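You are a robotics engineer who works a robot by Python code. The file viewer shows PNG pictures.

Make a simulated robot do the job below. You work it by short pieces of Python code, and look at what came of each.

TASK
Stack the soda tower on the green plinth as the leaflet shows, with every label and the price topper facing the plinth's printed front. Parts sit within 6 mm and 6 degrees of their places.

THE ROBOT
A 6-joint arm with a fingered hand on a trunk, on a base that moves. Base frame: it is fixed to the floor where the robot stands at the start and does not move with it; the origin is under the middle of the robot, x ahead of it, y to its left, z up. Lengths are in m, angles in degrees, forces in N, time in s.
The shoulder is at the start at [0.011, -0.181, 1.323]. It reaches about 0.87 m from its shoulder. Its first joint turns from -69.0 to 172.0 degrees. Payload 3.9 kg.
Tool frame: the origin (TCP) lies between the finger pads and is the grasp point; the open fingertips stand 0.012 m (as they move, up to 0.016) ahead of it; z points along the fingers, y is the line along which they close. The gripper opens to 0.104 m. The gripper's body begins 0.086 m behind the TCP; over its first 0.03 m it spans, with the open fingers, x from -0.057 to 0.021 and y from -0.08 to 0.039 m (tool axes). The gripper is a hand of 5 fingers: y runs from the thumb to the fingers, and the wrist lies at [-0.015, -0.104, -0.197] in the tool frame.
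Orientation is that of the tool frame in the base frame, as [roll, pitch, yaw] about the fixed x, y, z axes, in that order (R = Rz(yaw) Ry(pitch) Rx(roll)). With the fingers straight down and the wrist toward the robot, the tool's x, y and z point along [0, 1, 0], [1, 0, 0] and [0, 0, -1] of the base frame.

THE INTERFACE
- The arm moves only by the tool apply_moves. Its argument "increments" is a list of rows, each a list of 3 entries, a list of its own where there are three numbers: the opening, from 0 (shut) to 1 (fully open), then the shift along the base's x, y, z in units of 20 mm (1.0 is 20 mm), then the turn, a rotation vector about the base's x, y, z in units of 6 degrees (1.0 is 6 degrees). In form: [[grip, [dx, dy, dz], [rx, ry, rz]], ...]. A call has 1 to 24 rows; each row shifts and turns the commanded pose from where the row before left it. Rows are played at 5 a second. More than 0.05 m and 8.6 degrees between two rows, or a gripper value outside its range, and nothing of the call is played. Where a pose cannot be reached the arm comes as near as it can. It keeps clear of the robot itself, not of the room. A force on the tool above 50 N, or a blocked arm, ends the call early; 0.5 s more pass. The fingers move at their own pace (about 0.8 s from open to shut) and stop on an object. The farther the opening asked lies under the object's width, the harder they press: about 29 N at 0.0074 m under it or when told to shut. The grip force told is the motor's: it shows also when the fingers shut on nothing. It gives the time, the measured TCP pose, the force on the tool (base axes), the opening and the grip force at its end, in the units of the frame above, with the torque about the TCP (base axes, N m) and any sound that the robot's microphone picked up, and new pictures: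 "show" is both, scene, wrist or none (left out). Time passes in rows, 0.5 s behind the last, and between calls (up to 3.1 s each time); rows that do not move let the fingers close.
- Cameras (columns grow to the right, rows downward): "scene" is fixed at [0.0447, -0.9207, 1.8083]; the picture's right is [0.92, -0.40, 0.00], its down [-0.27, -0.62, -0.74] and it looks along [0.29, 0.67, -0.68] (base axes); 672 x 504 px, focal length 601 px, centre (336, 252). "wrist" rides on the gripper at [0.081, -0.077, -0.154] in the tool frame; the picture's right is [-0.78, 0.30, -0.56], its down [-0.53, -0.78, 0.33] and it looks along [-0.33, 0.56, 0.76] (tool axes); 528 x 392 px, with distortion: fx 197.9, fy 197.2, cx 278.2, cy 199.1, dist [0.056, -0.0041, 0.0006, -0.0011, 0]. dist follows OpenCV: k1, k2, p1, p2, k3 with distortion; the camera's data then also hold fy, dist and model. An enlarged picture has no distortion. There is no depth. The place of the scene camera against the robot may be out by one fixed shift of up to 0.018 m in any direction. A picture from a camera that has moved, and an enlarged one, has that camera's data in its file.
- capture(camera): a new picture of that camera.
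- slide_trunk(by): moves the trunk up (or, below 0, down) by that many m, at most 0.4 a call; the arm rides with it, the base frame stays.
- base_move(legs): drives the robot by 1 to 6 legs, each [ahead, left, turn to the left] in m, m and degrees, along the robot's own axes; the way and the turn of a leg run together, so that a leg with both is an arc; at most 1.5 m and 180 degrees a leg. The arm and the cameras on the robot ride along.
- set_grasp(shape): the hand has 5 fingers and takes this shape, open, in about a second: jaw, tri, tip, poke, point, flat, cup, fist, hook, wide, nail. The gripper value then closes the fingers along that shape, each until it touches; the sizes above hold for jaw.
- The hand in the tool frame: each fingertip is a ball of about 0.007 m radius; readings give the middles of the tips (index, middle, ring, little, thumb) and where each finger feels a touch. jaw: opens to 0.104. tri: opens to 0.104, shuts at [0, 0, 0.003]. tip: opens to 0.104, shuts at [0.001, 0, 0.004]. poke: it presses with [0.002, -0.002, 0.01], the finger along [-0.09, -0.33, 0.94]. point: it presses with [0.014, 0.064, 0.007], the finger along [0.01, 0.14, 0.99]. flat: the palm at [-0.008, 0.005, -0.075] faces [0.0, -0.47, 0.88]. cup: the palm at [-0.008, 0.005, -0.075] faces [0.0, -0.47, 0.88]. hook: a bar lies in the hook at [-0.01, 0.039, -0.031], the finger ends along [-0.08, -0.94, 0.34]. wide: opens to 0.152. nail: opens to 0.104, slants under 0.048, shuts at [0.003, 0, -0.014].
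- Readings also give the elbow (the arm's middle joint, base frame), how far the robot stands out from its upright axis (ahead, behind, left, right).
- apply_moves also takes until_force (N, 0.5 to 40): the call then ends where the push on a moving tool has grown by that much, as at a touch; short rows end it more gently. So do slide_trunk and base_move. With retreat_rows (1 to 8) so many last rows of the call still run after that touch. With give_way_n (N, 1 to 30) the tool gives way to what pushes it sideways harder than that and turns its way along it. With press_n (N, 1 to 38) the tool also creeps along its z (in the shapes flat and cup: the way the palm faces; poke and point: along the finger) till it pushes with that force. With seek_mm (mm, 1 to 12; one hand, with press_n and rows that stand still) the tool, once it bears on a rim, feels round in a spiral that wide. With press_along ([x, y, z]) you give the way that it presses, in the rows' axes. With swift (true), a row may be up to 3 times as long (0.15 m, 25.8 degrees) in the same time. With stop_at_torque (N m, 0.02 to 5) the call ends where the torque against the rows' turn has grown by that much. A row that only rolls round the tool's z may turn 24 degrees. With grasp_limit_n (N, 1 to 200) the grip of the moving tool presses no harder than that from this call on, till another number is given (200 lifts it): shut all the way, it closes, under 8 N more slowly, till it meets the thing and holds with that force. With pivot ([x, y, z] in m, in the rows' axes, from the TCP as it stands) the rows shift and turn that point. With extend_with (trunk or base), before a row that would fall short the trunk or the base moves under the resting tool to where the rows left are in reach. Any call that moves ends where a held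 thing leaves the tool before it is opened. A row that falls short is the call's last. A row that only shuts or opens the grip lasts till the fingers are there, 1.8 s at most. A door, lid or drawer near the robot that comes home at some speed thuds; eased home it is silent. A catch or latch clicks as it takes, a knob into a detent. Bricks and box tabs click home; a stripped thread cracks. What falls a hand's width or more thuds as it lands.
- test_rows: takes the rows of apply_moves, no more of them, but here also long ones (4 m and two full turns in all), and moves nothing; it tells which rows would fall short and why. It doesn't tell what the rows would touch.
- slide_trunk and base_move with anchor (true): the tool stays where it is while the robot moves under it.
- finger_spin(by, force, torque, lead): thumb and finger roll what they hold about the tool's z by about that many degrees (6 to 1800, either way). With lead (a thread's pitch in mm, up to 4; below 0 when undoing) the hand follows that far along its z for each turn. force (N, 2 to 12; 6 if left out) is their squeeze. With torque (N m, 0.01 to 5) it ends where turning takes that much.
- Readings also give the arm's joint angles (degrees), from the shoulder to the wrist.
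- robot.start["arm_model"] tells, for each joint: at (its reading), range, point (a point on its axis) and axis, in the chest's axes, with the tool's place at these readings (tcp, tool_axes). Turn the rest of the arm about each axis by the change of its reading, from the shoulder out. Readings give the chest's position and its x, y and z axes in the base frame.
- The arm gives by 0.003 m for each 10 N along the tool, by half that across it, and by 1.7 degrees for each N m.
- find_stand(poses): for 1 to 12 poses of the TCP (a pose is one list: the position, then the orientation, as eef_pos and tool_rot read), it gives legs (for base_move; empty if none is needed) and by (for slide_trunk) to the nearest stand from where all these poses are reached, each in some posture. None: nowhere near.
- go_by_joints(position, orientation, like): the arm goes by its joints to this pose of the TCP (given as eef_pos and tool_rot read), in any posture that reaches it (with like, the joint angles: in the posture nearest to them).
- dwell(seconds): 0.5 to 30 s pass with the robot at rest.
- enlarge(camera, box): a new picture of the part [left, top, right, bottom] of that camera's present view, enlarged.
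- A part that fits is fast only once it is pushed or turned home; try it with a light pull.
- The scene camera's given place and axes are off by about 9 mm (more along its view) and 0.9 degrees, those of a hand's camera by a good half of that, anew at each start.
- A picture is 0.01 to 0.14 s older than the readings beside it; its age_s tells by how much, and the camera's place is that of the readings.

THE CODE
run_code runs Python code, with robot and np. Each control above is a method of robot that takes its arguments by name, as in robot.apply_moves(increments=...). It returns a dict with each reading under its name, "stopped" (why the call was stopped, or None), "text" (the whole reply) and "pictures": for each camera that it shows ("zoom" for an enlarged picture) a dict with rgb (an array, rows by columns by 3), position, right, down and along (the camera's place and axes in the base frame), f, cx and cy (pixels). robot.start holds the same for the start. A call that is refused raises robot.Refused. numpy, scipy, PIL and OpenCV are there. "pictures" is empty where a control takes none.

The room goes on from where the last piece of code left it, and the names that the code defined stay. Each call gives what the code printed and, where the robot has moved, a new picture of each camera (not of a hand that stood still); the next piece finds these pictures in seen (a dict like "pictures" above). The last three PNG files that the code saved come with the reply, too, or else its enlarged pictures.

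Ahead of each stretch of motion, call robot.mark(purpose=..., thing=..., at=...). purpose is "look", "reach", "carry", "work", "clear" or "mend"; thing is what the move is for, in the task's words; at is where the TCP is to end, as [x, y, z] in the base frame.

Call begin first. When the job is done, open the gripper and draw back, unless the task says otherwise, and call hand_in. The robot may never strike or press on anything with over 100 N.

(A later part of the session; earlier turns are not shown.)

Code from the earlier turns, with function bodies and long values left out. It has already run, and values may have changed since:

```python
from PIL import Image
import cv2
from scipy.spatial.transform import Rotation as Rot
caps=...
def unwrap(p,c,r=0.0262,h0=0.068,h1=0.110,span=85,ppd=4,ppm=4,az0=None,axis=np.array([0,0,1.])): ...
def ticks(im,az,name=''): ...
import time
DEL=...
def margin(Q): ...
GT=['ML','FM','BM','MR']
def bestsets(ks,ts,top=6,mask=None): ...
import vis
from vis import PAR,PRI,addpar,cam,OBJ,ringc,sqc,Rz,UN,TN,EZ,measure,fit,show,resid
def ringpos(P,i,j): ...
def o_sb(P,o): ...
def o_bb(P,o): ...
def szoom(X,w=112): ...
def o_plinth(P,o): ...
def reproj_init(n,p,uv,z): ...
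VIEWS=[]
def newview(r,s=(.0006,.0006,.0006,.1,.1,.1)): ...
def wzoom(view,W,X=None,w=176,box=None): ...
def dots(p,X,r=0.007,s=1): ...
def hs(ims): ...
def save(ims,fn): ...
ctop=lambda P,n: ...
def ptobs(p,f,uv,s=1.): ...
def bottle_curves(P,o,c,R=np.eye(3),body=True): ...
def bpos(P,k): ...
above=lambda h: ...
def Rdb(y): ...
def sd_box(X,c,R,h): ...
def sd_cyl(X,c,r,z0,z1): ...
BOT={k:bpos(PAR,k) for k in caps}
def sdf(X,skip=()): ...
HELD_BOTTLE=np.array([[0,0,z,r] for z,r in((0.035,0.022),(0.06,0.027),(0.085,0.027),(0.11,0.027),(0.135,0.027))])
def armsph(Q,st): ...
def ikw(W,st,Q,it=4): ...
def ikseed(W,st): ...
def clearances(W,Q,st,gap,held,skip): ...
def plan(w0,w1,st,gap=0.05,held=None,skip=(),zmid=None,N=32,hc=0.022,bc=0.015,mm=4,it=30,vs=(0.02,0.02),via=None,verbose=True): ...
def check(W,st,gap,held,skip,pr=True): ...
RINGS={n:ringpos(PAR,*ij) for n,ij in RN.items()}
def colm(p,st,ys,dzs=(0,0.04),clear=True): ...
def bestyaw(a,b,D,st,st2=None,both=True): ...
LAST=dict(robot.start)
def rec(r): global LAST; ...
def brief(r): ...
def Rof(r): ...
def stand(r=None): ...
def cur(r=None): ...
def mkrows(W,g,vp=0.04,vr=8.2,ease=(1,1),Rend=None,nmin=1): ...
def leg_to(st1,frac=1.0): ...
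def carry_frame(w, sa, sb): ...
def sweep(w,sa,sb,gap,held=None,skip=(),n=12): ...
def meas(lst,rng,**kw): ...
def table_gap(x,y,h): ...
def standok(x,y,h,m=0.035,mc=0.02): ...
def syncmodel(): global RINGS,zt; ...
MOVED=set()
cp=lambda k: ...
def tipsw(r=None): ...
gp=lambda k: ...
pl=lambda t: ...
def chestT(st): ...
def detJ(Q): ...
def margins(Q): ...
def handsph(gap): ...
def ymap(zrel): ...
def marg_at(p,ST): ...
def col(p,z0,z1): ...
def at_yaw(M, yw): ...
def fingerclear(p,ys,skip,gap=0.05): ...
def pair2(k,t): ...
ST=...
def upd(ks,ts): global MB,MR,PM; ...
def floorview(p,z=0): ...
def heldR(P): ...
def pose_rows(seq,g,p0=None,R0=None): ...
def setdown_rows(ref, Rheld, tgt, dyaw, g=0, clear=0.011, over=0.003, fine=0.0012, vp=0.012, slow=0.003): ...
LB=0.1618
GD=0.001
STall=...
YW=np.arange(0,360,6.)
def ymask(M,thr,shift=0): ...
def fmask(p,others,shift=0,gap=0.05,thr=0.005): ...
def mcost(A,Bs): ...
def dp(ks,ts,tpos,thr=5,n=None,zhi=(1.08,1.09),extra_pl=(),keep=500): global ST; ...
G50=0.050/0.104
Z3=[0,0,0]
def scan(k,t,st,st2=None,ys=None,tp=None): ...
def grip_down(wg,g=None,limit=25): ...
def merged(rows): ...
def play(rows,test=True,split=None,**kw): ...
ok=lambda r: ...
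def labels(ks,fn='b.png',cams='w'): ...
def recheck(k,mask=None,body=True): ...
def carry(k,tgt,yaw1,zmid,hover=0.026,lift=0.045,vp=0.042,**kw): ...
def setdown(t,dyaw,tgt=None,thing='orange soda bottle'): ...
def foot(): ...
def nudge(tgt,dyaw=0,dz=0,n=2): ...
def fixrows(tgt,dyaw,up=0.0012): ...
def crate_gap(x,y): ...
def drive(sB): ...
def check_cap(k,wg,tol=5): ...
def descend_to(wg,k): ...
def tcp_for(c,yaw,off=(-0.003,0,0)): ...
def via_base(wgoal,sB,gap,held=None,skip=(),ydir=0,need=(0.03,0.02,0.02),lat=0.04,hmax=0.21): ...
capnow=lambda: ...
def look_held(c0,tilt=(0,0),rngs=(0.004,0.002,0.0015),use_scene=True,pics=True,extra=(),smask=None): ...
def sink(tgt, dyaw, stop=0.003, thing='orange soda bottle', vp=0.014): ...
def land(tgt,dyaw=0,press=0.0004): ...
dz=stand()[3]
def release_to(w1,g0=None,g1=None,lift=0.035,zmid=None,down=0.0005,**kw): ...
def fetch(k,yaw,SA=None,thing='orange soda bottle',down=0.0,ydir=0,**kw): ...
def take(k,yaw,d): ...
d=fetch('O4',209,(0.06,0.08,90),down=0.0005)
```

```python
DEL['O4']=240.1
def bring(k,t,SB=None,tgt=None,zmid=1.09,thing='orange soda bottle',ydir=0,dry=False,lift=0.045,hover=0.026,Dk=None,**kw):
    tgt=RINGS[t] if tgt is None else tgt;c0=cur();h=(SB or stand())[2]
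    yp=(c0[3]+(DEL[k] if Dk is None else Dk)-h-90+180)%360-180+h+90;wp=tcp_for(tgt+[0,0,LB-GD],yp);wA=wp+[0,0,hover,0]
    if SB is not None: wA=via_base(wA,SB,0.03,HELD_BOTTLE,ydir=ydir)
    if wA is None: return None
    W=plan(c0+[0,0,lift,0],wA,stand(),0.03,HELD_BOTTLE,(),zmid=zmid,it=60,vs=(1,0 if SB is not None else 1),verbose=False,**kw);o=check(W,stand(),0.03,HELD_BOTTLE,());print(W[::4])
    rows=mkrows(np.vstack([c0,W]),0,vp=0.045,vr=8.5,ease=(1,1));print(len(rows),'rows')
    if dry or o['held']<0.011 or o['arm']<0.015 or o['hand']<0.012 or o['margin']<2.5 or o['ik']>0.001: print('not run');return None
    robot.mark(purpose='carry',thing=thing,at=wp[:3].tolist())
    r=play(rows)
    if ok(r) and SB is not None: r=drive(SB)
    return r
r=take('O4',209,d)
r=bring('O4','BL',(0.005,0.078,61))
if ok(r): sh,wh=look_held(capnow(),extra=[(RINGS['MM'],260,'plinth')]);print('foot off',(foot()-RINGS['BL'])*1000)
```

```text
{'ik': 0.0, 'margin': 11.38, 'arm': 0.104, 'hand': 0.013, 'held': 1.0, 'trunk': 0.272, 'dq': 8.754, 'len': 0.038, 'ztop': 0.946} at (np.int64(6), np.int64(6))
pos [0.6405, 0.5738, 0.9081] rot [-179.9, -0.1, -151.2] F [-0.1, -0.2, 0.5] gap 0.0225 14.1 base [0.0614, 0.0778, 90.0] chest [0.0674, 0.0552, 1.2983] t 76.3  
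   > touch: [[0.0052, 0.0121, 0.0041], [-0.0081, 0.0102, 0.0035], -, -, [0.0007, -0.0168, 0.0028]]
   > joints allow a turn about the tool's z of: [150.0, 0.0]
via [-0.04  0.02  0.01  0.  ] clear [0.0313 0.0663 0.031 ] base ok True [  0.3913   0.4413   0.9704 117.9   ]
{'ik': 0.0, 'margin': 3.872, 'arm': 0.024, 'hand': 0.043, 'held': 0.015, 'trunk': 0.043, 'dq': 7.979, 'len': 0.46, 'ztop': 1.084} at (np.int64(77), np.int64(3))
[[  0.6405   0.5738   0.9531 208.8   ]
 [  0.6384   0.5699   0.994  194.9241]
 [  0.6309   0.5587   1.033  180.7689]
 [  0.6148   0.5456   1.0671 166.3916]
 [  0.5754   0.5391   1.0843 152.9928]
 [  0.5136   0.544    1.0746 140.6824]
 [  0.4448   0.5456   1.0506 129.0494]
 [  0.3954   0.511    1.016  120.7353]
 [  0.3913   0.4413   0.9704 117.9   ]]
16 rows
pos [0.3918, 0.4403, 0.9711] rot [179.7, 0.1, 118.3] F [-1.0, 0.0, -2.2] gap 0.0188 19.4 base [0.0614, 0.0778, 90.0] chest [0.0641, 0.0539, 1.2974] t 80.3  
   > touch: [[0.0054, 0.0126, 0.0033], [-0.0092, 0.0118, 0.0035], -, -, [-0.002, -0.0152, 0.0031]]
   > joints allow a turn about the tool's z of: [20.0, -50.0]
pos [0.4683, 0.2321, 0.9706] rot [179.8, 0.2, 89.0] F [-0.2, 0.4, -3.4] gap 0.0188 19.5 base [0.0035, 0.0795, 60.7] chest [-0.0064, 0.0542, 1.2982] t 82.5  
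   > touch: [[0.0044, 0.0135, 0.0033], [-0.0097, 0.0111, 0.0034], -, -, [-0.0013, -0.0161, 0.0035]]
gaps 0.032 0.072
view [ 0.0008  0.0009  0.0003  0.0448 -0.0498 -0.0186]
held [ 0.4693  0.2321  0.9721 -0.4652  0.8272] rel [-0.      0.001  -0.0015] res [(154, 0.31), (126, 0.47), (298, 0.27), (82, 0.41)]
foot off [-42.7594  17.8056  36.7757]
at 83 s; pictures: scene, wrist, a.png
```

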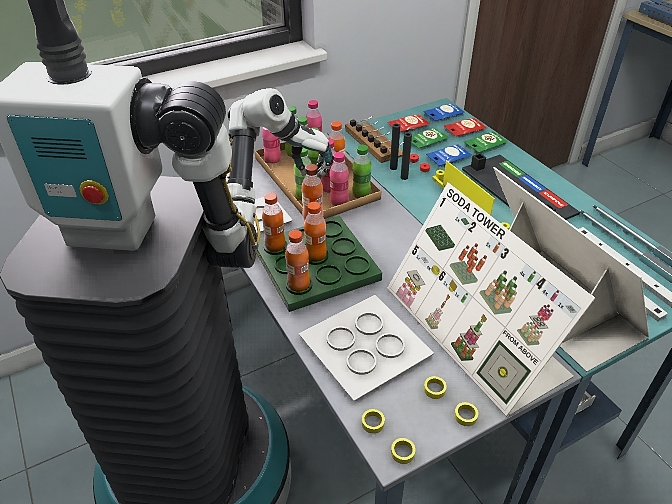

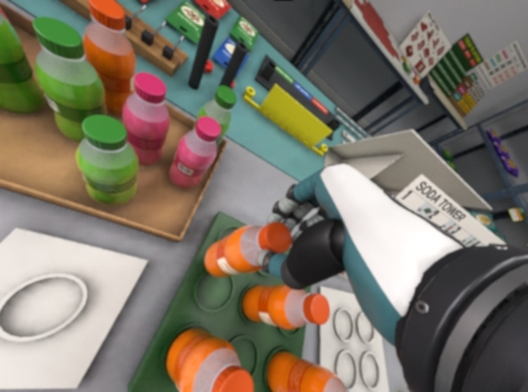

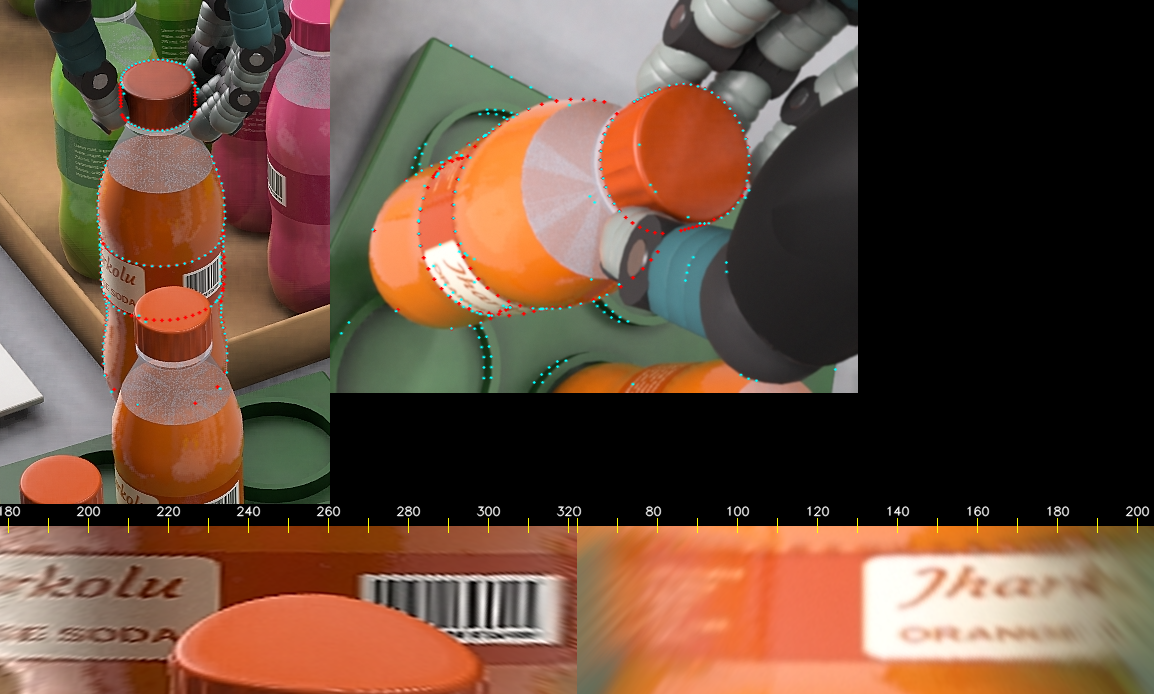

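```python
r=sink(RINGS['BL'],0.0,vp=0.016)
sh,wh=look_held(RINGS['BL']+[0,0,LB+0.003],extra=[(RINGS['MM'],260,'plinth')]);print('foot off',(foot()-RINGS['BL'])*1000)
```

```text
pos [0.5101, 0.2137, 0.9376] rot [179.2, -0.1, 88.9] F [0.7, -0.3, -2.7] gap 0.0188 20.1 base [0.0035, 0.0795, 60.7] chest [-0.0053, 0.0552, 1.2989] t 84.7  
   > touch: [[0.0045, 0.013, 0.0036], [-0.0092, 0.0116, 0.004], -, -, [-0.0003, -0.016, 0.0039]]
   > joints allow a turn about the tool's z of: [30.0, -50.0]
view [ 0.0011 -0.0003  0.0001 -0.0339 -0.0195  0.0073]
held [ 0.5099  0.2137  0.9382 -0.1337  0.209 ] rel [ 0.     -0.0001 -0.0006] res [(150, 0.35), (126, 0.54), (263, 0.26), (56, 0.23)]
foot off [-0.3176  0.3723  2.7747]
at 85 s; pictures: scene, wrist, a.png
```

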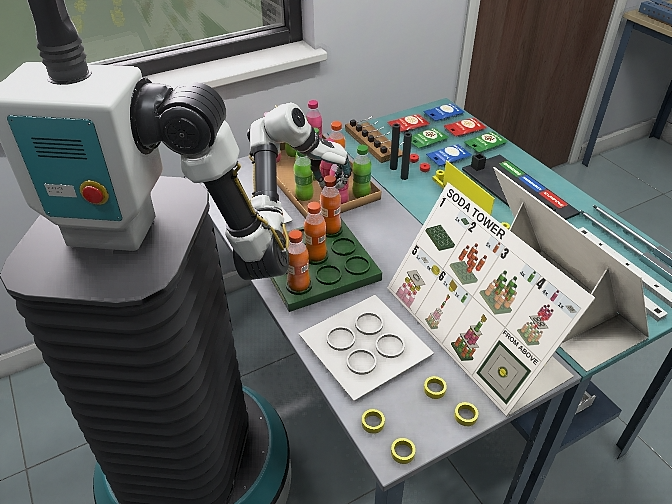

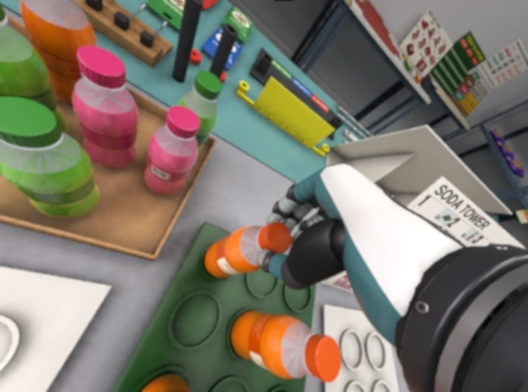

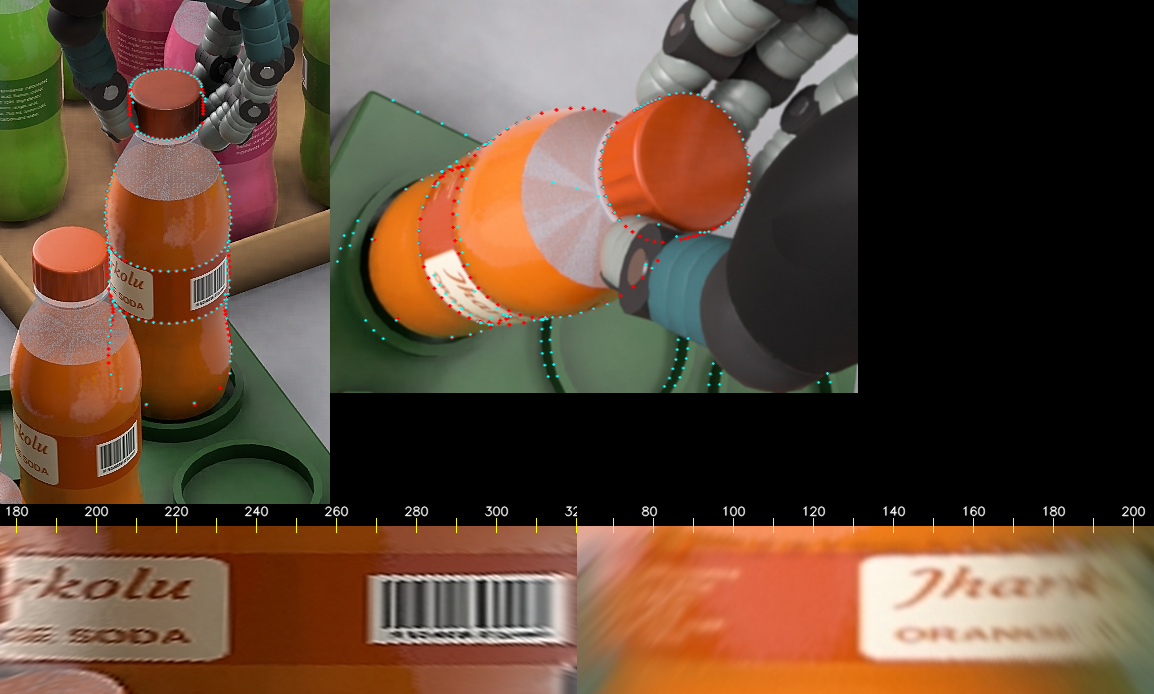

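```python
r=play(land(RINGS['BL'],press=0.0012));BOT['BL']=RINGS['BL']+[0,0,LB]
DEL['O5']=182-(261+51)+360
dz=stand()[3]
for sb in [(-0.16,-0.04,45),(-0.14,-0.02,45),(-0.12,-0.04,48)]: y,yp=scan('O5','BR',stand(),sb+(dz,),np.arange(130,220,3))
```

```text
pos [0.5105, 0.2139, 0.934] rot [179.1, -0.2, 88.9] F [-1.1, 0.0, -0.9] gap 0.0189 19.8 base [0.0035, 0.0795, 60.7] chest [-0.0058, 0.055, 1.2989] t 85.6  
   > touch: [[0.0062, 0.0119, 0.0044], [-0.0084, 0.0118, 0.0037], -, -, [-0.0013, -0.0151, 0.0027]]
   > joints allow a turn about the tool's z of: [30.0, -50.0]
O5 BR yaw 157.0 -> 27.0 margins 8.6 8.7 fingers 0.0382 0.0533
O5 BR yaw 163.0 -> 33.0 margins 5.8 6.5 fingers 0.0412 0.0513
O5 BR yaw 163.0 -> 33.0 margins 5.8 2.7 fingers 0.0412 0.0513
at 86 s; pictures: scene, wrist
```

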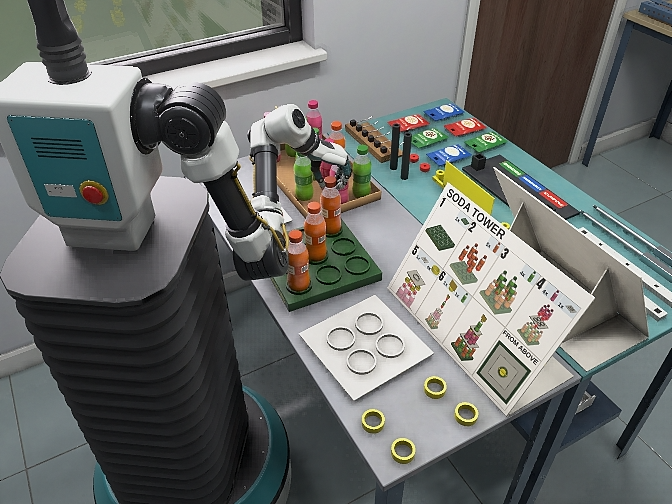

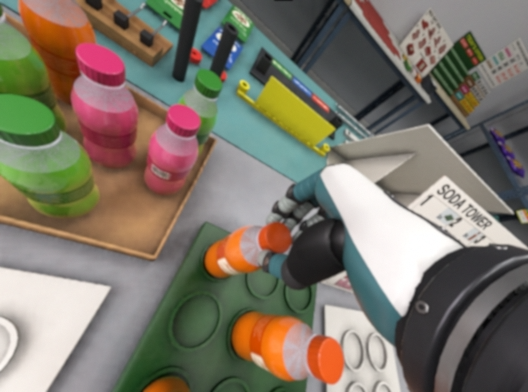

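```python
DEL.update(G1=182-(210.7+166)+360,G4=182-(154.3-112.2),G5=182-(236+166-360),G3=182-(261+166-360),G2=182-(159+166)+360,P1=182-(230+166-360),P2=182-(196.3+166-360),P3=182-(261+166-360),P4=182-(237+166-360))
DEL={k:v%360 for k,v in DEL.items()};print(DEL)
def mkST(dzs,xmin=-0.1):
    return np.array([(x,y,h,dz) for x in np.arange(xmin,0.13,0.02) for y in np.arange(-0.28,0.13,0.02) for h in range(5,111,5) if standok(x,y,h,m=0.038,mc=0.028) for dz in dzs])
def dp(ks,ts,tpos,thr=5,n=None,zhi=(1.08,1.10),first=None,keep=500,show_n=3):
    global ST
    ST=np.vstack([np.array(stand())[None],STall]);n=n or len(ts)
    allk=ks+([first[0]] if first else []);allt=ts+([first[1]] if first else [])
    MBk={k:col(BOT[k],BOT[k][2]-GD,zhi[0]) for k in allk};MRt={t:col(tpos[t],tpos[t][2]-GD,zhi[1]) for t in allt}
    PK={k:ymask(MBk[k],thr) for k in allk};PL={(k,t):ymask(MRt[t],thr,DEL[k]) for k in allk for t in allt}
    lev={(frozenset(),frozenset()):{0:(0.,[])}}
    for step in range(n+(1 if first else 0)):
        nx={};kk,tt=([first[0]],[first[1]]) if first and step==0 else (ks,ts)
        for (dk,dt),V in lev.items():
            si=np.array(list(V));vc=np.array([V[s][0] for s in si],np.float32)
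            for k in kk:
                if k in dk: continue
                fm=fmask(gp(k),[c for q,c in BOT.items() if q!=k and q not in dk]);pk=PK[k]&fm;pi=np.where(pk>0)[0]
                if len(pi)==0: continue
                C=vc[:,None]+mcost(ST[si],ST[pi]);src=si[C.argmin(0)];c1=C.min(0)
                for t in tt:
                    if t in dt: continue
                    pm=PL[(k,t)]&fmask(tpos[t]-[0,0,GD],[tpos[q] for q in dt]+[c for q,c in BOT.items() if q not in caps],DEL[k]);pj_=np.where(pm>0)[0]
                    if len(pj_)==0: continue
                    both=pk[pi][:,None]&pm[pj_][None];C2=np.where(both>0,c1[:,None]+mcost(ST[pi],ST[pj_]),99);a=C2.argmin(0);c2=C2.min(0)
                    D=nx.setdefault((dk|{k},dt|{t}),{})
                    for j in np.argsort(c2)[:keep]:
                        if c2[j]>=99: break
                        s=pj_[j]
                        if s not in D or c2[j]<D[s][0]: D[s]=(float(c2[j]),V[src[a[j]]][1]+[(k,t,pi[a[j]],s,int(both[a[j],j]))])
        lev={key:dict(sorted(D.items(),key=lambda e:e[1][0])[:keep]) for key,D in nx.items() if D}
    out=sorted([v for V in lev.values() for v in V.values()],key=lambda e:e[0]);seen_=set()
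    for c,pth in out:
        key=tuple((p[0],p[1]) for p in pth)
        if key in seen_: continue
        seen_.add(key);print(round(c,2))
        for k,t,a,b,m in pth: print('  ',k,t,ST[a].round(3).tolist(),ST[b].round(3).tolist() if a!=b else 'same',[int(YW[i]) for i in range(60) if m>>i&1])
        if len(seen_)>=show_n: break
STall=mkST((-0.023,));print(len(STall))
t=time.time();TP={t:RINGS[t]+[0,0,LB] for t in RINGS}
dp(['G1','G2','G3','G4','G5'],GT,TP,first=('O5','BR'),show_n=5);print(time.time()-t)
```

```text
{'O3': 158.6, 'O2': 148.6, 'O1': 184.6, 'O5': 230, 'O4': 240.1, 'G1': 165.3, 'G5': 140, 'G4': 139.89999999999998, 'G3': 115, 'G2': 217, 'P3': 115, 'P2': 179.7, 'P1': 146, 'P4': 139}
3543
6.38
   O5 BR [0.004, 0.08, 60.7, -0.022] [-0.1, 0.02, 30.0, -0.023] [150]
   G3 ML [0.0, 0.08, 60.0, -0.023] same [126, 132, 138, 144]
   G4 FM [0.0, 0.08, 60.0, -0.023] [0.0, -0.02, 60.0, -0.023] [90, 96, 102, 108]
   G1 BM [0.0, -0.02, 60.0, -0.023] same [72, 78]
   G5 MR [0.0, -0.02, 60.0, -0.023] [0.0, -0.04, 55.0, -0.023] [96, 102, 108, 114]
6.4
   O5 BR [0.004, 0.08, 60.7, -0.022] [-0.1, 0.02, 30.0, -0.023] [150]
   G3 ML [0.02, 0.08, 55.0, -0.023] same [126, 132]
   G4 MR [0.02, 0.08, 55.0, -0.023] [0.0, -0.04, 55.0, -0.023] [96, 102, 108, 114]
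   G1 FM [0.0, -0.02, 60.0, -0.023] same [72, 78, 84]
   G5 BM [0.0, -0.02, 60.0, -0.023] same [90, 96, 102, 108]
6.44
   O5 BR [0.004, 0.08, 60.7, -0.022] [-0.1, -0.06, 35.0, -0.023] [150]
   G5 MR [0.04, 0.0, 45.0, -0.023] same [96]
   G3 ML [0.02, 0.08, 55.0, -0.023] same [126, 132]
   G4 BM [0.02, 0.08, 55.0, -0.023] [-0.04, 0.0, 55.0, -0.023] [84, 90]
   G1 FM [-0.04, 0.0, 55.0, -0.023] same [78, 84]
6.59
   O5 BR [0.004, 0.08, 60.7, -0.022] [-0.1, -0.06, 35.0, -0.023] [150]
   G1 FM [0.0, -0.02, 60.0, -0.023] same [72, 78, 84]
   G5 BM [0.0, -0.02, 60.0, -0.023] same [90, 96, 102, 108]
   G3 ML [0.0, 0.08, 60.0, -0.023] same [126, 132, 138, 144]
   G4 MR [0.0, 0.08, 60.0, -0.023] [-0.02, 0.04, 45.0, -0.023] [78, 84, 90, 96, 102]
6.6
   O5 BR [0.004, 0.08, 60.7, -0.022] [-0.1, 0.02, 30.0, -0.023] [150]
   G1 FM [-0.04, 0.0, 55.0, -0.023] same [78, 84]
   G3 ML [0.0, 0.08, 60.0, -0.023] same [126, 132, 138, 144]
   G4 BM [0.0, 0.08, 60.0, -0.023] [0.04, 0.0, 45.0, -0.023] [78]
   G5 MR [0.04, 0.0, 45.0, -0.023] same [96]
31.16706347465515
at 86 s; pictures: none, as the robot has not moved
```

```python
for sb in [(-0.1,0.02,30),(-0.1,-0.06,35),(-0.1,-0.02,30),(-0.08,0.02,25),(-0.06,0.02,20)]: print(sb,end=' ');scan('O5','BR',stand(),sb+(dz,),np.arange(130,220,3))
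d=fetch('O5',156)
if d is not None: BOT['BL']=recheck('BL');labels(['BL','O5','G5','G4','G1','G3'],fn='c.png',cams='swswss')
```

```text
(-0.1, 0.02, 30) O5 BR yaw 154.0 -> 24.0 margins 9.4 7.1 fingers 0.0368 0.0544
(-0.1, -0.06, 35) O5 BR yaw 154.0 -> 24.0 margins 9.4 7.2 fingers 0.0368 0.0544
(-0.1, -0.02, 30) O5 BR yaw 148.0 -> 18.0 margins 10.5 5.7 fingers 0.0337 0.0569
(-0.08, 0.02, 25) O5 BR yaw 139.0 -> 9.0 margins 11.1 2.7 fingers 0.0291 0.0614
(-0.06, 0.02, 20) O5 BR yaw 130.0 -> 0.0 margins 10.8 -2.1 fingers 0.025 0.0664
{'ik': 0.0, 'margin': 6.61, 'arm': 0.025, 'hand': 0.024, 'held': 1.0, 'trunk': 0.121, 'dq': 4.759, 'len': 0.332, 'ztop': 0.979} at (np.int64(0), np.int64(3))
13 rows
pos [0.6476, 0.5014, 0.9424] rot [180.0, 0.1, 155.8] F [0.2, 0.0, -0.1] gap 0.0501 0.0 base [0.0035, 0.0795, 60.7] chest [-0.0047, 0.0567, 1.2971] t 90.4  
   > joints allow a turn about the tool's z of: [70.0, -20.0]
cap off (mm) [-0.5 -1.3 -0.2] 58
BL off (mm) [1.3 0.8 0. ]
at 90 s; pictures: scene, wrist, b.png, c.png
```

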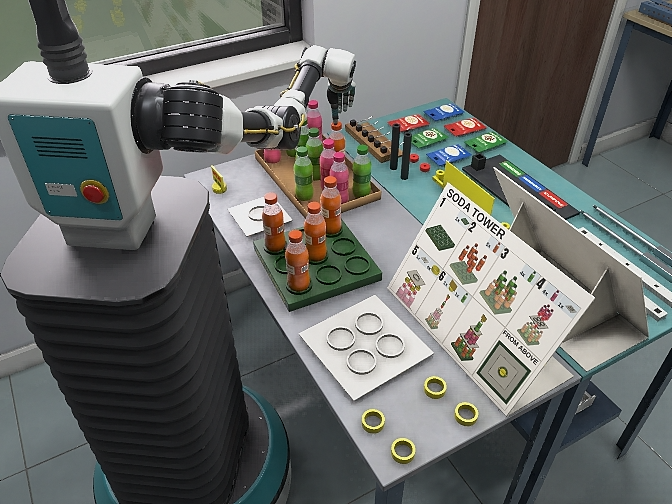

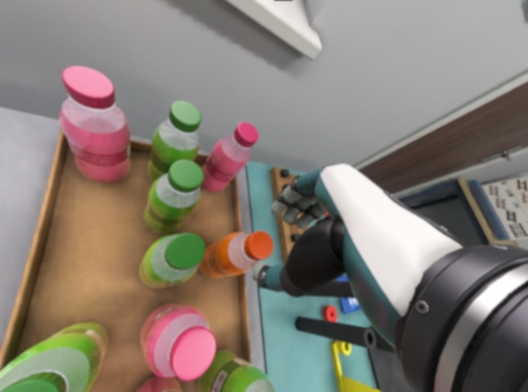

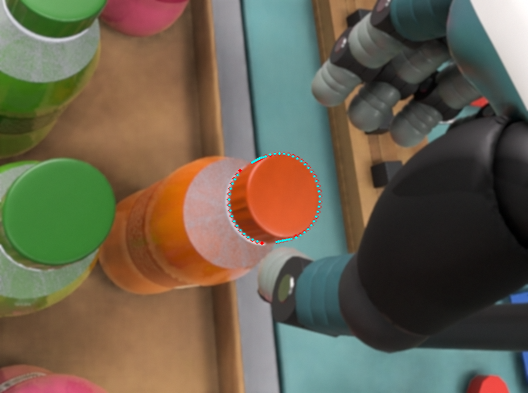

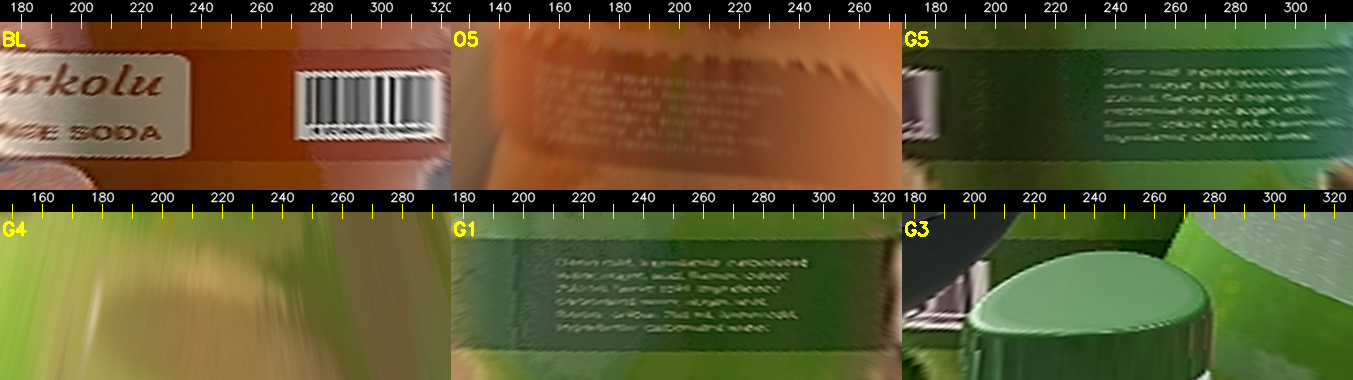

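```python
GF=13
r=take('O5',156,d)
r=bring('O5','BR',(-0.1,0.02,30))
if ok(r): sh,wh=look_held(capnow(),extra=[(RINGS['MM'],260,'plinth')]);print('foot off',(foot()-RINGS['BR'])*1000)
```

```text
{'ik': 0.0, 'margin': 10.095, 'arm': 0.104, 'hand': 0.038, 'held': 1.0, 'trunk': 0.202, 'dq': 6.662, 'len': 0.034, 'ztop': 0.942} at (np.int64(6), np.int64(6))
pos [0.6463, 0.5008, 0.9091] rot [179.8, 0.0, 156.5] F [-0.8, -1.3, -0.1] gap 0.0213 9.2 base [0.0035, 0.0795, 60.7] chest [-0.0046, 0.0568, 1.2971] t 93.0  
   > touch: [[0.0037, 0.0127, 0.0037], [-0.0093, 0.0133, 0.0036], -, -, [-0.0012, -0.0154, 0.0033]]
   > joints allow a turn about the tool's z of: [60.0, -10.0]
no via
at 93 s; pictures: scene, wrist
```

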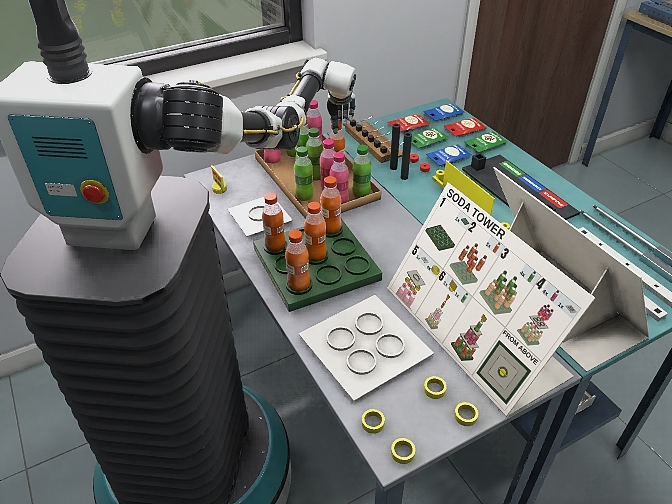

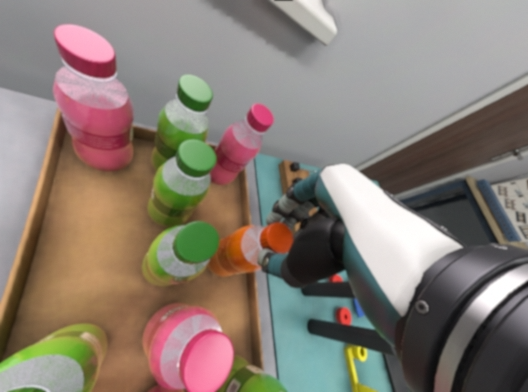

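```python
def safe(o): return o['held']>0.011 and o['arm']>0.015 and o['hand']>0.012 and o['margin']>2.5 and o['ik']<0.001
def bring(k,t,SB=None,tgt=None,zmid=1.09,thing='orange soda bottle',ydir=0,dry=False,lift=0.045,hover=0.026,Dk=None,lat=0.04,hmax=0.21,yp=None,**kw):
    tgt=RINGS[t] if tgt is None else tgt;c0=cur();h=(SB or stand())[2]
    yp=yp if yp is not None else (c0[3]+(DEL[k] if Dk is None else Dk)-h-90+180)%360-180+h+90;wp=tcp_for(tgt+[0,0,LB-GD],yp);wh_=wp+[0,0,hover,0];wA=wh_
    if SB is not None: wA=via_base(wh_,SB,0.03,HELD_BOTTLE,ydir=ydir,lat=lat,hmax=hmax)
    if wA is None: return None
    W=plan(c0+[0,0,lift,0],wA,stand(),0.03,HELD_BOTTLE,(),zmid=zmid,it=60,vs=(1,0 if SB is not None else 1),verbose=False,**kw);o=check(W,stand(),0.03,HELD_BOTTLE,());print(W[::4])
    rows=mkrows(np.vstack([c0,W]),0,vp=0.045,vr=8.5,ease=(1,1));print(len(rows),'rows')
    def leg2(w0,st):
        if np.linalg.norm(w0[:3]-wh_[:3])<0.03 and abs(w0[3]-wh_[3])<6: return None,True
        W2=plan(w0,wh_,st,0.03,HELD_BOTTLE,(),via=[np.r_[wh_[:2],w0[2],(w0[3]+wh_[3])/2]],vs=(0,1),N=20,verbose=False);return W2,safe(check(W2,st,0.03,HELD_BOTTLE,()))
    good=safe(o)
    if SB is not None:
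        sB=tuple(SB)+(stand()[3],);good&=leg2(carry_frame(wA,sB,stand()),sB)[1]
    if dry or not good: print('not run');return None
    robot.mark(purpose='carry',thing=thing,at=wp[:3].tolist())
    r=play(rows)
    if ok(r) and SB is not None:
        r=drive(SB)
        if ok(r):
            W2,g2=leg2(cur(),stand())
            if not g2: print('second leg not run');return None
            if W2 is not None: r=play(mkrows(W2,0,vp=0.035))
    return r
bring('O5','BR',(-0.1,0.02,30),ydir=1,dry=True)
```

```text
via [ 0.03  0.    0.13 15.  ] clear [0.1226 0.1432 0.0209] base ok True [ 0.5408  0.4433  1.0904 72.2   ]
{'ik': 0.0, 'margin': 5.076, 'arm': 0.121, 'hand': 0.053, 'held': 0.015, 'trunk': 0.159, 'dq': 3.747, 'len': 0.221, 'ztop': 1.09} at (np.int64(96), np.int64(3))
[[  0.6463   0.5008   0.9541 156.5   ]
 [  0.6457   0.5005   0.9851 145.9625]
 [  0.6436   0.4994   1.0149 135.425 ]
 [  0.639    0.4968   1.0418 124.8875]
 [  0.6298   0.4916   1.0635 114.35  ]
 [  0.6148   0.4826   1.0784 103.8125]
 [  0.5928   0.471    1.0854  93.275 ]
 [  0.5673   0.4576   1.0885  82.7375]
 [  0.5408   0.4433   1.0904  72.2   ]]
13 rows
{'ik': 0.0, 'margin': 5.076, 'arm': 0.103, 'hand': 0.07, 'held': 0.021, 'trunk': 0.113, 'dq': 1.395, 'len': 0.134, 'ztop': 1.09} at (np.int64(0), np.int64(3))
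not run
at 93 s; pictures: none, as the robot has not moved
```

```python
r=bring('O5','BR',(-0.1,0.02,30),ydir=1)
if ok(r): sh,wh=look_held(capnow(),extra=[(RINGS['MM'],260,'plinth')]);print('foot off',(foot()-RINGS['BR'])*1000)
```

```text
via [ 0.03  0.    0.13 15.  ] clear [0.1226 0.1432 0.0209] base ok True [ 0.5408  0.4433  1.0904 72.2   ]
{'ik': 0.0, 'margin': 5.076, 'arm': 0.121, 'hand': 0.053, 'held': 0.015, 'trunk': 0.159, 'dq': 3.747, 'len': 0.221, 'ztop': 1.09} at (np.int64(96), np.int64(3))
[[  0.6463   0.5008   0.9541 156.5   ]
 [  0.6457   0.5005   0.9851 145.9625]
 [  0.6436   0.4994   1.0149 135.425 ]
 [  0.639    0.4968   1.0418 124.8875]
 [  0.6298   0.4916   1.0635 114.35  ]
 [  0.6148   0.4826   1.0784 103.8125]
 [  0.5928   0.471    1.0854  93.275 ]
 [  0.5673   0.4576   1.0885  82.7375]
 [  0.5408   0.4433   1.0904  72.2   ]]
13 rows
{'ik': 0.0, 'margin': 5.076, 'arm': 0.103, 'hand': 0.07, 'held': 0.021, 'trunk': 0.113, 'dq': 1.395, 'len': 0.134, 'ztop': 1.09} at (np.int64(0), np.int64(3))
pos [0.5406, 0.4418, 1.0899] rot [179.9, -0.1, 71.8] F [-0.1, -0.4, -4.0] gap 0.0194 12.8 base [0.0035, 0.0795, 60.7] chest [-0.0053, 0.057, 1.299] t 96.0  
   > touch: [[0.0034, 0.0127, 0.0036], [-0.0105, 0.0122, 0.0055], -, -, [-0.0003, -0.0147, 0.0027]]
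   > joints allow a turn about the tool's z of: [10.0, -150.0]
pos [0.5468, 0.0615, 1.0901] rot [-179.8, -0.2, 41.6] F [-0.4, -0.1, -3.7] gap 0.0202 12.9 base [-0.0989, 0.0215, 30.3] chest [-0.1184, 0.0067, 1.2986] t 98.4  
   > touch: [[0.0033, 0.013, 0.0039], [-0.0101, 0.0127, 0.0039], -, -, [-0.0014, -0.0146, 0.0024]]
gaps 0.075 0.185
{'ik': 0.0, 'margin': 4.909, 'arm': 0.102, 'hand': 0.07, 'held': 0.021, 'trunk': 0.112, 'dq': 1.397, 'len': 0.133, 'ztop': 1.09} at (np.int64(0), np.int64(3))
pos [0.5185, 0.058, 0.9601] rot [179.8, 0.2, 26.5] F [-0.5, -0.3, -1.8] gap 0.0202 12.6 base [-0.0989, 0.0215, 30.3] chest [-0.1182, 0.0069, 1.2986] t 100.1  
   > touch: [[0.0034, 0.0135, 0.0045], [-0.0095, 0.0123, 0.0043], -, -, [-0.0013, -0.0151, 0.0029]]
   > joints allow a turn about the tool's z of: [20.0, -190.0]
view [ 0.0009  0.0005 -0.0002 -0.0078 -0.0899 -0.0142]
held [ 0.5152  0.0577  0.9602  0.7556 -0.7066] rel [-0.0031 -0.0011 -0.    ] res [(110, 0.62), (117, 0.61), (224, 0.22), (46, 0.28)]
foot off [ 2.1924  2.6602 24.7986]
at 100 s; pictures: scene, wrist, a.png
```

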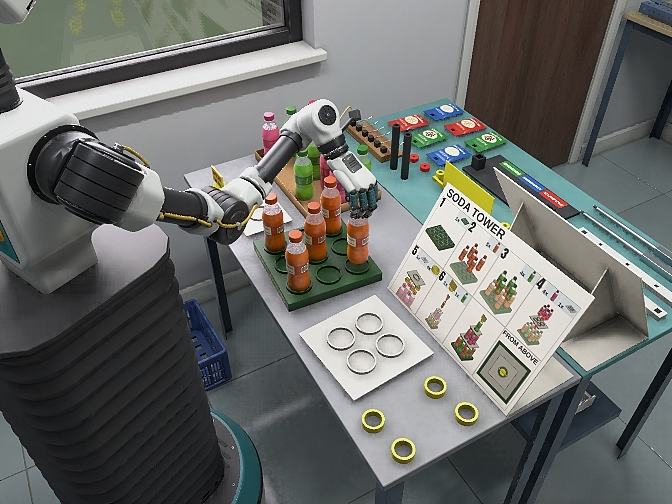

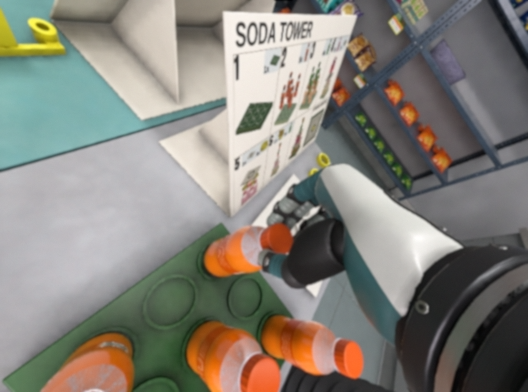

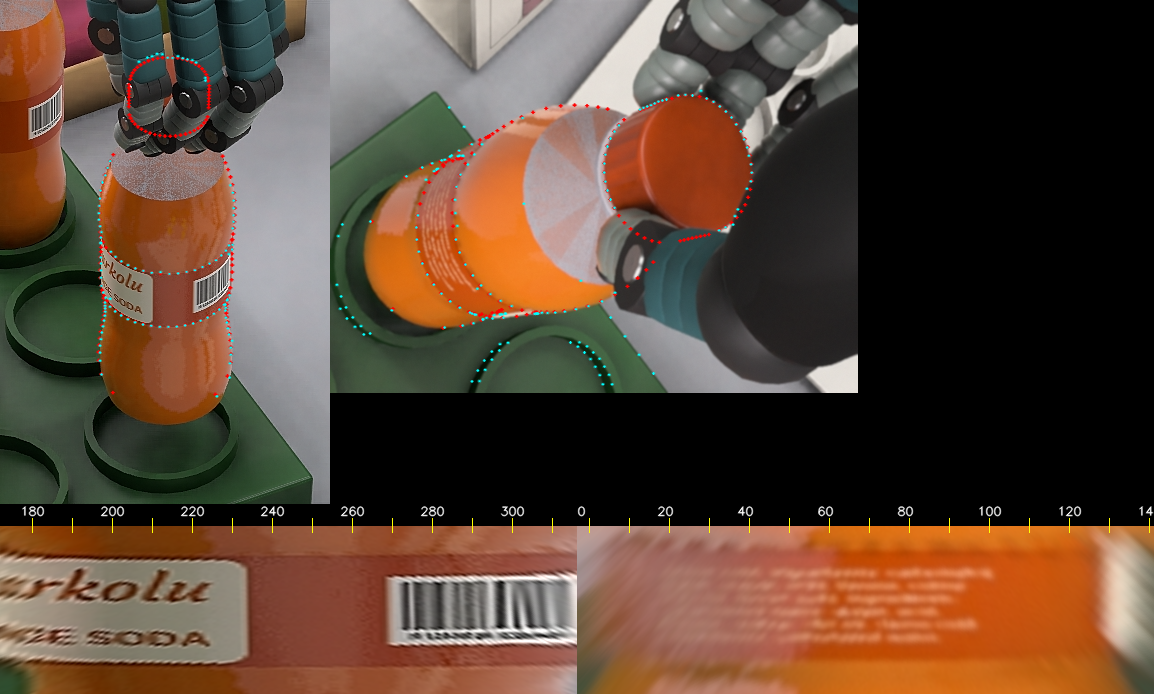

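```python
def letgo(g1=None):
    g=LAST['finger_gap']/0.104
    return [[float(v),Z3,Z3] for v in (g-0.01,g+0.025,g+0.06,g+0.11,g1 or G50)]
def finish(t,dyaw,tgt=None,thing='orange soda bottle',extra=None):
    tgt=RINGS[t] if tgt is None else tgt;extra=extra or [(RINGS['MM'],260,'plinth')]
    r=sink(tgt,dyaw,thing=thing)
    if not ok(r): return
    look_held(tgt+[0,0,LB+0.003],extra=extra);off=(foot()-tgt)*1000;print('foot off',off)
    if np.linalg.norm(off[:2])>3 or not 0.8<off[2]<5.5: print('stopped to look');return
    r=play(land(tgt,press=0.0012));BOT[t]=tgt+[0,0,LB];return r
def opened(t,thing='orange soda bottle',scene=True):
    robot.mark(purpose='clear',thing=thing,at=LAST['eef_pos'])
    r=play(letgo());Image.open('a.png').save('b.png')
    look_held(BOT[t],extra=[(RINGS['MM'],260,'plinth')] if BOT[t][2]<1 else XT,use_scene=scene);print('cap off',(PAR['held'][:3]-BOT[t])*1000);return r
r=finish('BR',0.0)
if ok(r): r=opened('BR')
```

```text
pos [0.5175, 0.0588, 0.9398] rot [179.5, 0.9, 26.5] F [0.9, 0.2, -2.6] gap 0.02 12.8 base [-0.0989, 0.0215, 30.3] chest [-0.1182, 0.0068, 1.2986] t 101.3  
   > touch: [[0.0037, 0.0129, 0.004], [-0.0091, 0.0124, 0.0039], -, -, [-0.0011, -0.0155, 0.0031]]
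   > joints allow a turn about the tool's z of: [50.0, -200.0]
view [-0.0007 -0.0002  0.001  -0.0419  0.0644  0.0502]
held [ 0.5152  0.0582  0.9392 -0.3481 -0.4983] rel [-0.0023 -0.0005  0.0006] res [(109, 0.4), (124, 0.61), (235, 0.24), (62, 0.31)]
foot off [1.6172 0.0663 3.8366]
pos [0.516, 0.0572, 0.9356] rot [179.5, 0.8, 26.5] F [-0.1, 0.1, 0.3] gap 0.0198 13.2 base [-0.0989, 0.0215, 30.3] chest [-0.1186, 0.0068, 1.2986] t 102.2  
   > touch: [[0.0039, 0.0134, 0.0038], [-0.0084, 0.0128, 0.0038], -, -, [-0.0013, -0.015, 0.0033]]
   > joints allow a turn about the tool's z of: [50.0, -200.0]
pos [0.5159, 0.0575, 0.9324] rot [179.5, 0.9, 26.5] F [0.1, -0.3, 0.1] gap 0.0491 0.0 base [-0.099, 0.0215, 30.3] chest [-0.1187, 0.0068, 1.2986] t 104.2  
   > mean force: [0.31, 0.0, 0.79]
   > joints allow a turn about the tool's z of: [50.0, -200.0]
view [ 0.0001 -0.0003  0.0007 -0.0706 -0.054  -0.0105]
held [0.5162 0.0571 0.9353 0.0836 0.0555] rel [ 0.      0.0005 -0.0029] res [(132, 0.41), (139, 0.6), (229, 0.24), (47, 0.28)]
cap off [ 1.1339  0.0149 -0.1249]
at 104 s; pictures: scene, wrist, b.png, a.png
```

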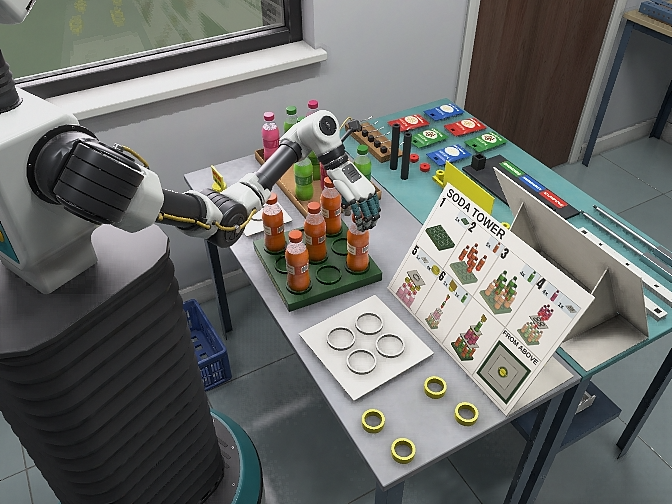

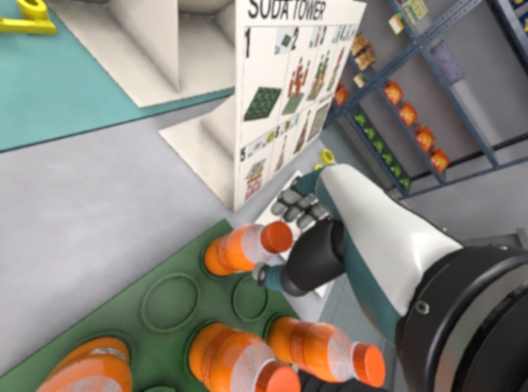

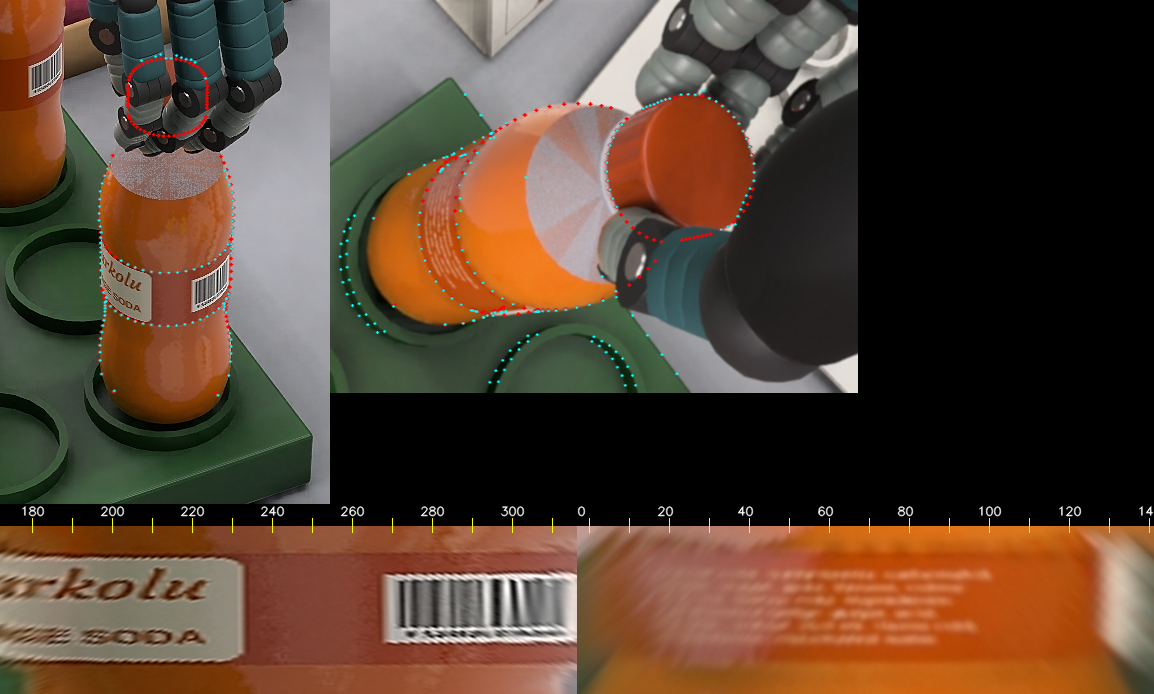

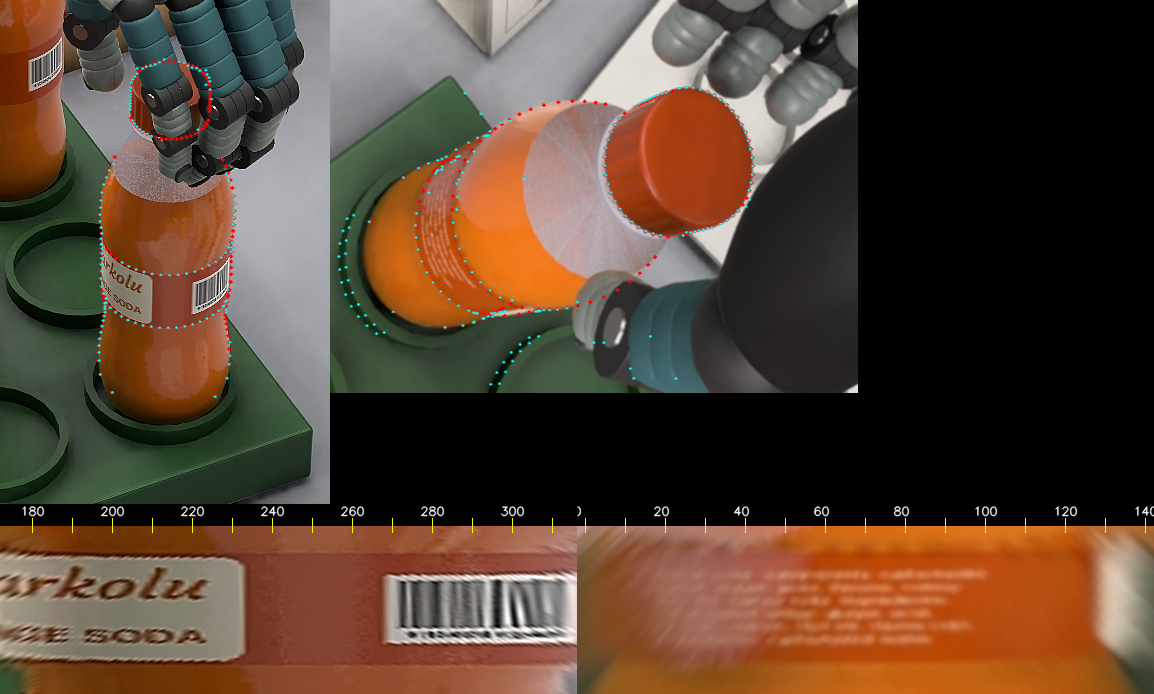

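```python
BOT['BR']=PAR['held'][:3].copy()
for sa in [(0,-0.02,60),(0.02,-0.02,60),(0,0,58),(-0.02,-0.02,60),(0.02,-0.04,64)]:
    print(sa,round(table_gap(*sa),3));scan('G1','FM',sa+(dz,),ys=np.arange(51,130,3));scan('G5','BM',sa+(dz,),ys=np.arange(51,130,3));scan('G5','MR',sa+(dz,),ys=np.arange(51,130,3))
for sa in [(0,0.08,60),(0.02,0.08,58),(0.01,0.07,62)]:
    print(sa,round(table_gap(*sa),3));scan('G3','ML',sa+(dz,),ys=np.arange(90,160,3))
    for sb in [(-0.02,0.04,45),(0,-0.04,55),(0,0,48)]: print('   ',sb,end=' ');scan('G4','MR',sa+(dz,),sb+(dz,),ys=np.arange(60,130,3))
```

```text
(0, -0.02, 60) 0.085
G1 FM yaw 69.0 -> 234.3 margins 6.2 8.7 fingers 0.0227 0.0055
G5 BM yaw 102.0 -> 242.0 margins 11.5 11.3 fingers 0.0181 0.0082
G5 MR yaw 129.0 -> 269.0 margins 15.4 12.9 fingers 0.0243 0.0182
(0.02, -0.02, 60) 0.066
G1 FM yaw 60.0 -> 225.3 margins 4.7 5.2 fingers 0.0262 0.0065
G5 BM yaw 102.0 -> 242.0 margins 14.3 13.8 fingers 0.0181 0.0082
G5 MR yaw 129.0 -> 269.0 margins 18.1 10.9 fingers 0.0243 0.0182
(0, 0, 58) 0.083
G1 FM yaw 63.0 -> 228.3 margins 4.8 5.1 fingers 0.0249 0.0058
G5 BM yaw 99.0 -> 239.0 margins 12.6 13.4 fingers 0.0182 0.0072
G5 MR yaw 129.0 -> 269.0 margins 16.9 12.3 fingers 0.0243 0.0182
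(-0.02, -0.02, 60) 0.105
G1 FM yaw 75.0 -> 240.3 margins 8.1 12.1 fingers 0.0211 0.0066
G5 BM yaw 102.0 -> 242.0 margins 7.6 8.6 fingers 0.0181 0.0082
G5 MR yaw 126.0 -> 266.0 margins 11.9 13.9 fingers 0.0231 0.0179
(0.02, -0.04, 64) 0.07
G1 FM yaw 72.0 -> 237.3 margins 7.2 7.2 fingers 0.0218 0.0059
G5 BM yaw 105.0 -> 245.0 margins 14.5 17.0 fingers 0.0183 0.0094
G5 MR yaw 129.0 -> 269.0 margins 17.8 6.4 fingers 0.0243 0.0182
(0, 0.08, 60) 0.075
G3 ML yaw 141.0 -> 256.0 margins 9.8 11.2 fingers 0.0244 0.018
    (-0.02, 0.04, 45) G4 MR yaw 84.0 -> 223.9 margins 10.6 12.5 fingers 0.0114 0.0066
    (0, -0.04, 55) G4 MR yaw 108.0 -> 247.9 margins 14.0 14.4 fingers 0.0309 0.0098
    (0, 0, 48) G4 MR yaw 102.0 -> 241.9 margins 13.6 10.5 fingers 0.0257 0.0071
(0.02, 0.08, 58) 0.055
G3 ML yaw 135.0 -> 250.0 margins 10.4 12.7 fingers 0.0271 0.019
    (-0.02, 0.04, 45) G4 MR yaw 99.0 -> 238.9 margins 9.3 12.4 fingers 0.0231 0.0062
    (0, -0.04, 55) G4 MR yaw 111.0 -> 250.9 margins 10.0 11.0 fingers 0.0335 0.0116
    (0, 0, 48) G4 MR yaw 102.0 -> 241.9 margins 9.4 10.5 fingers 0.0257 0.0071
(0.01, 0.07, 62) 0.067
G3 ML yaw 144.0 -> 259.0 margins 11.0 11.8 fingers 0.0231 0.0178
    (-0.02, 0.04, 45) G4 MR yaw 81.0 -> 220.9 margins 10.1 10.7 fingers 0.0095 0.0077
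    (0, -0.04, 55) G4 MR yaw 108.0 -> 247.9 margins 14.4 14.4 fingers 0.0309 0.0098
    (0, 0, 48) G4 MR yaw 102.0 -> 241.9 margins 14.0 10.5 fingers 0.0257 0.0071
at 104 s; pictures: none, as the robot has not moved
```

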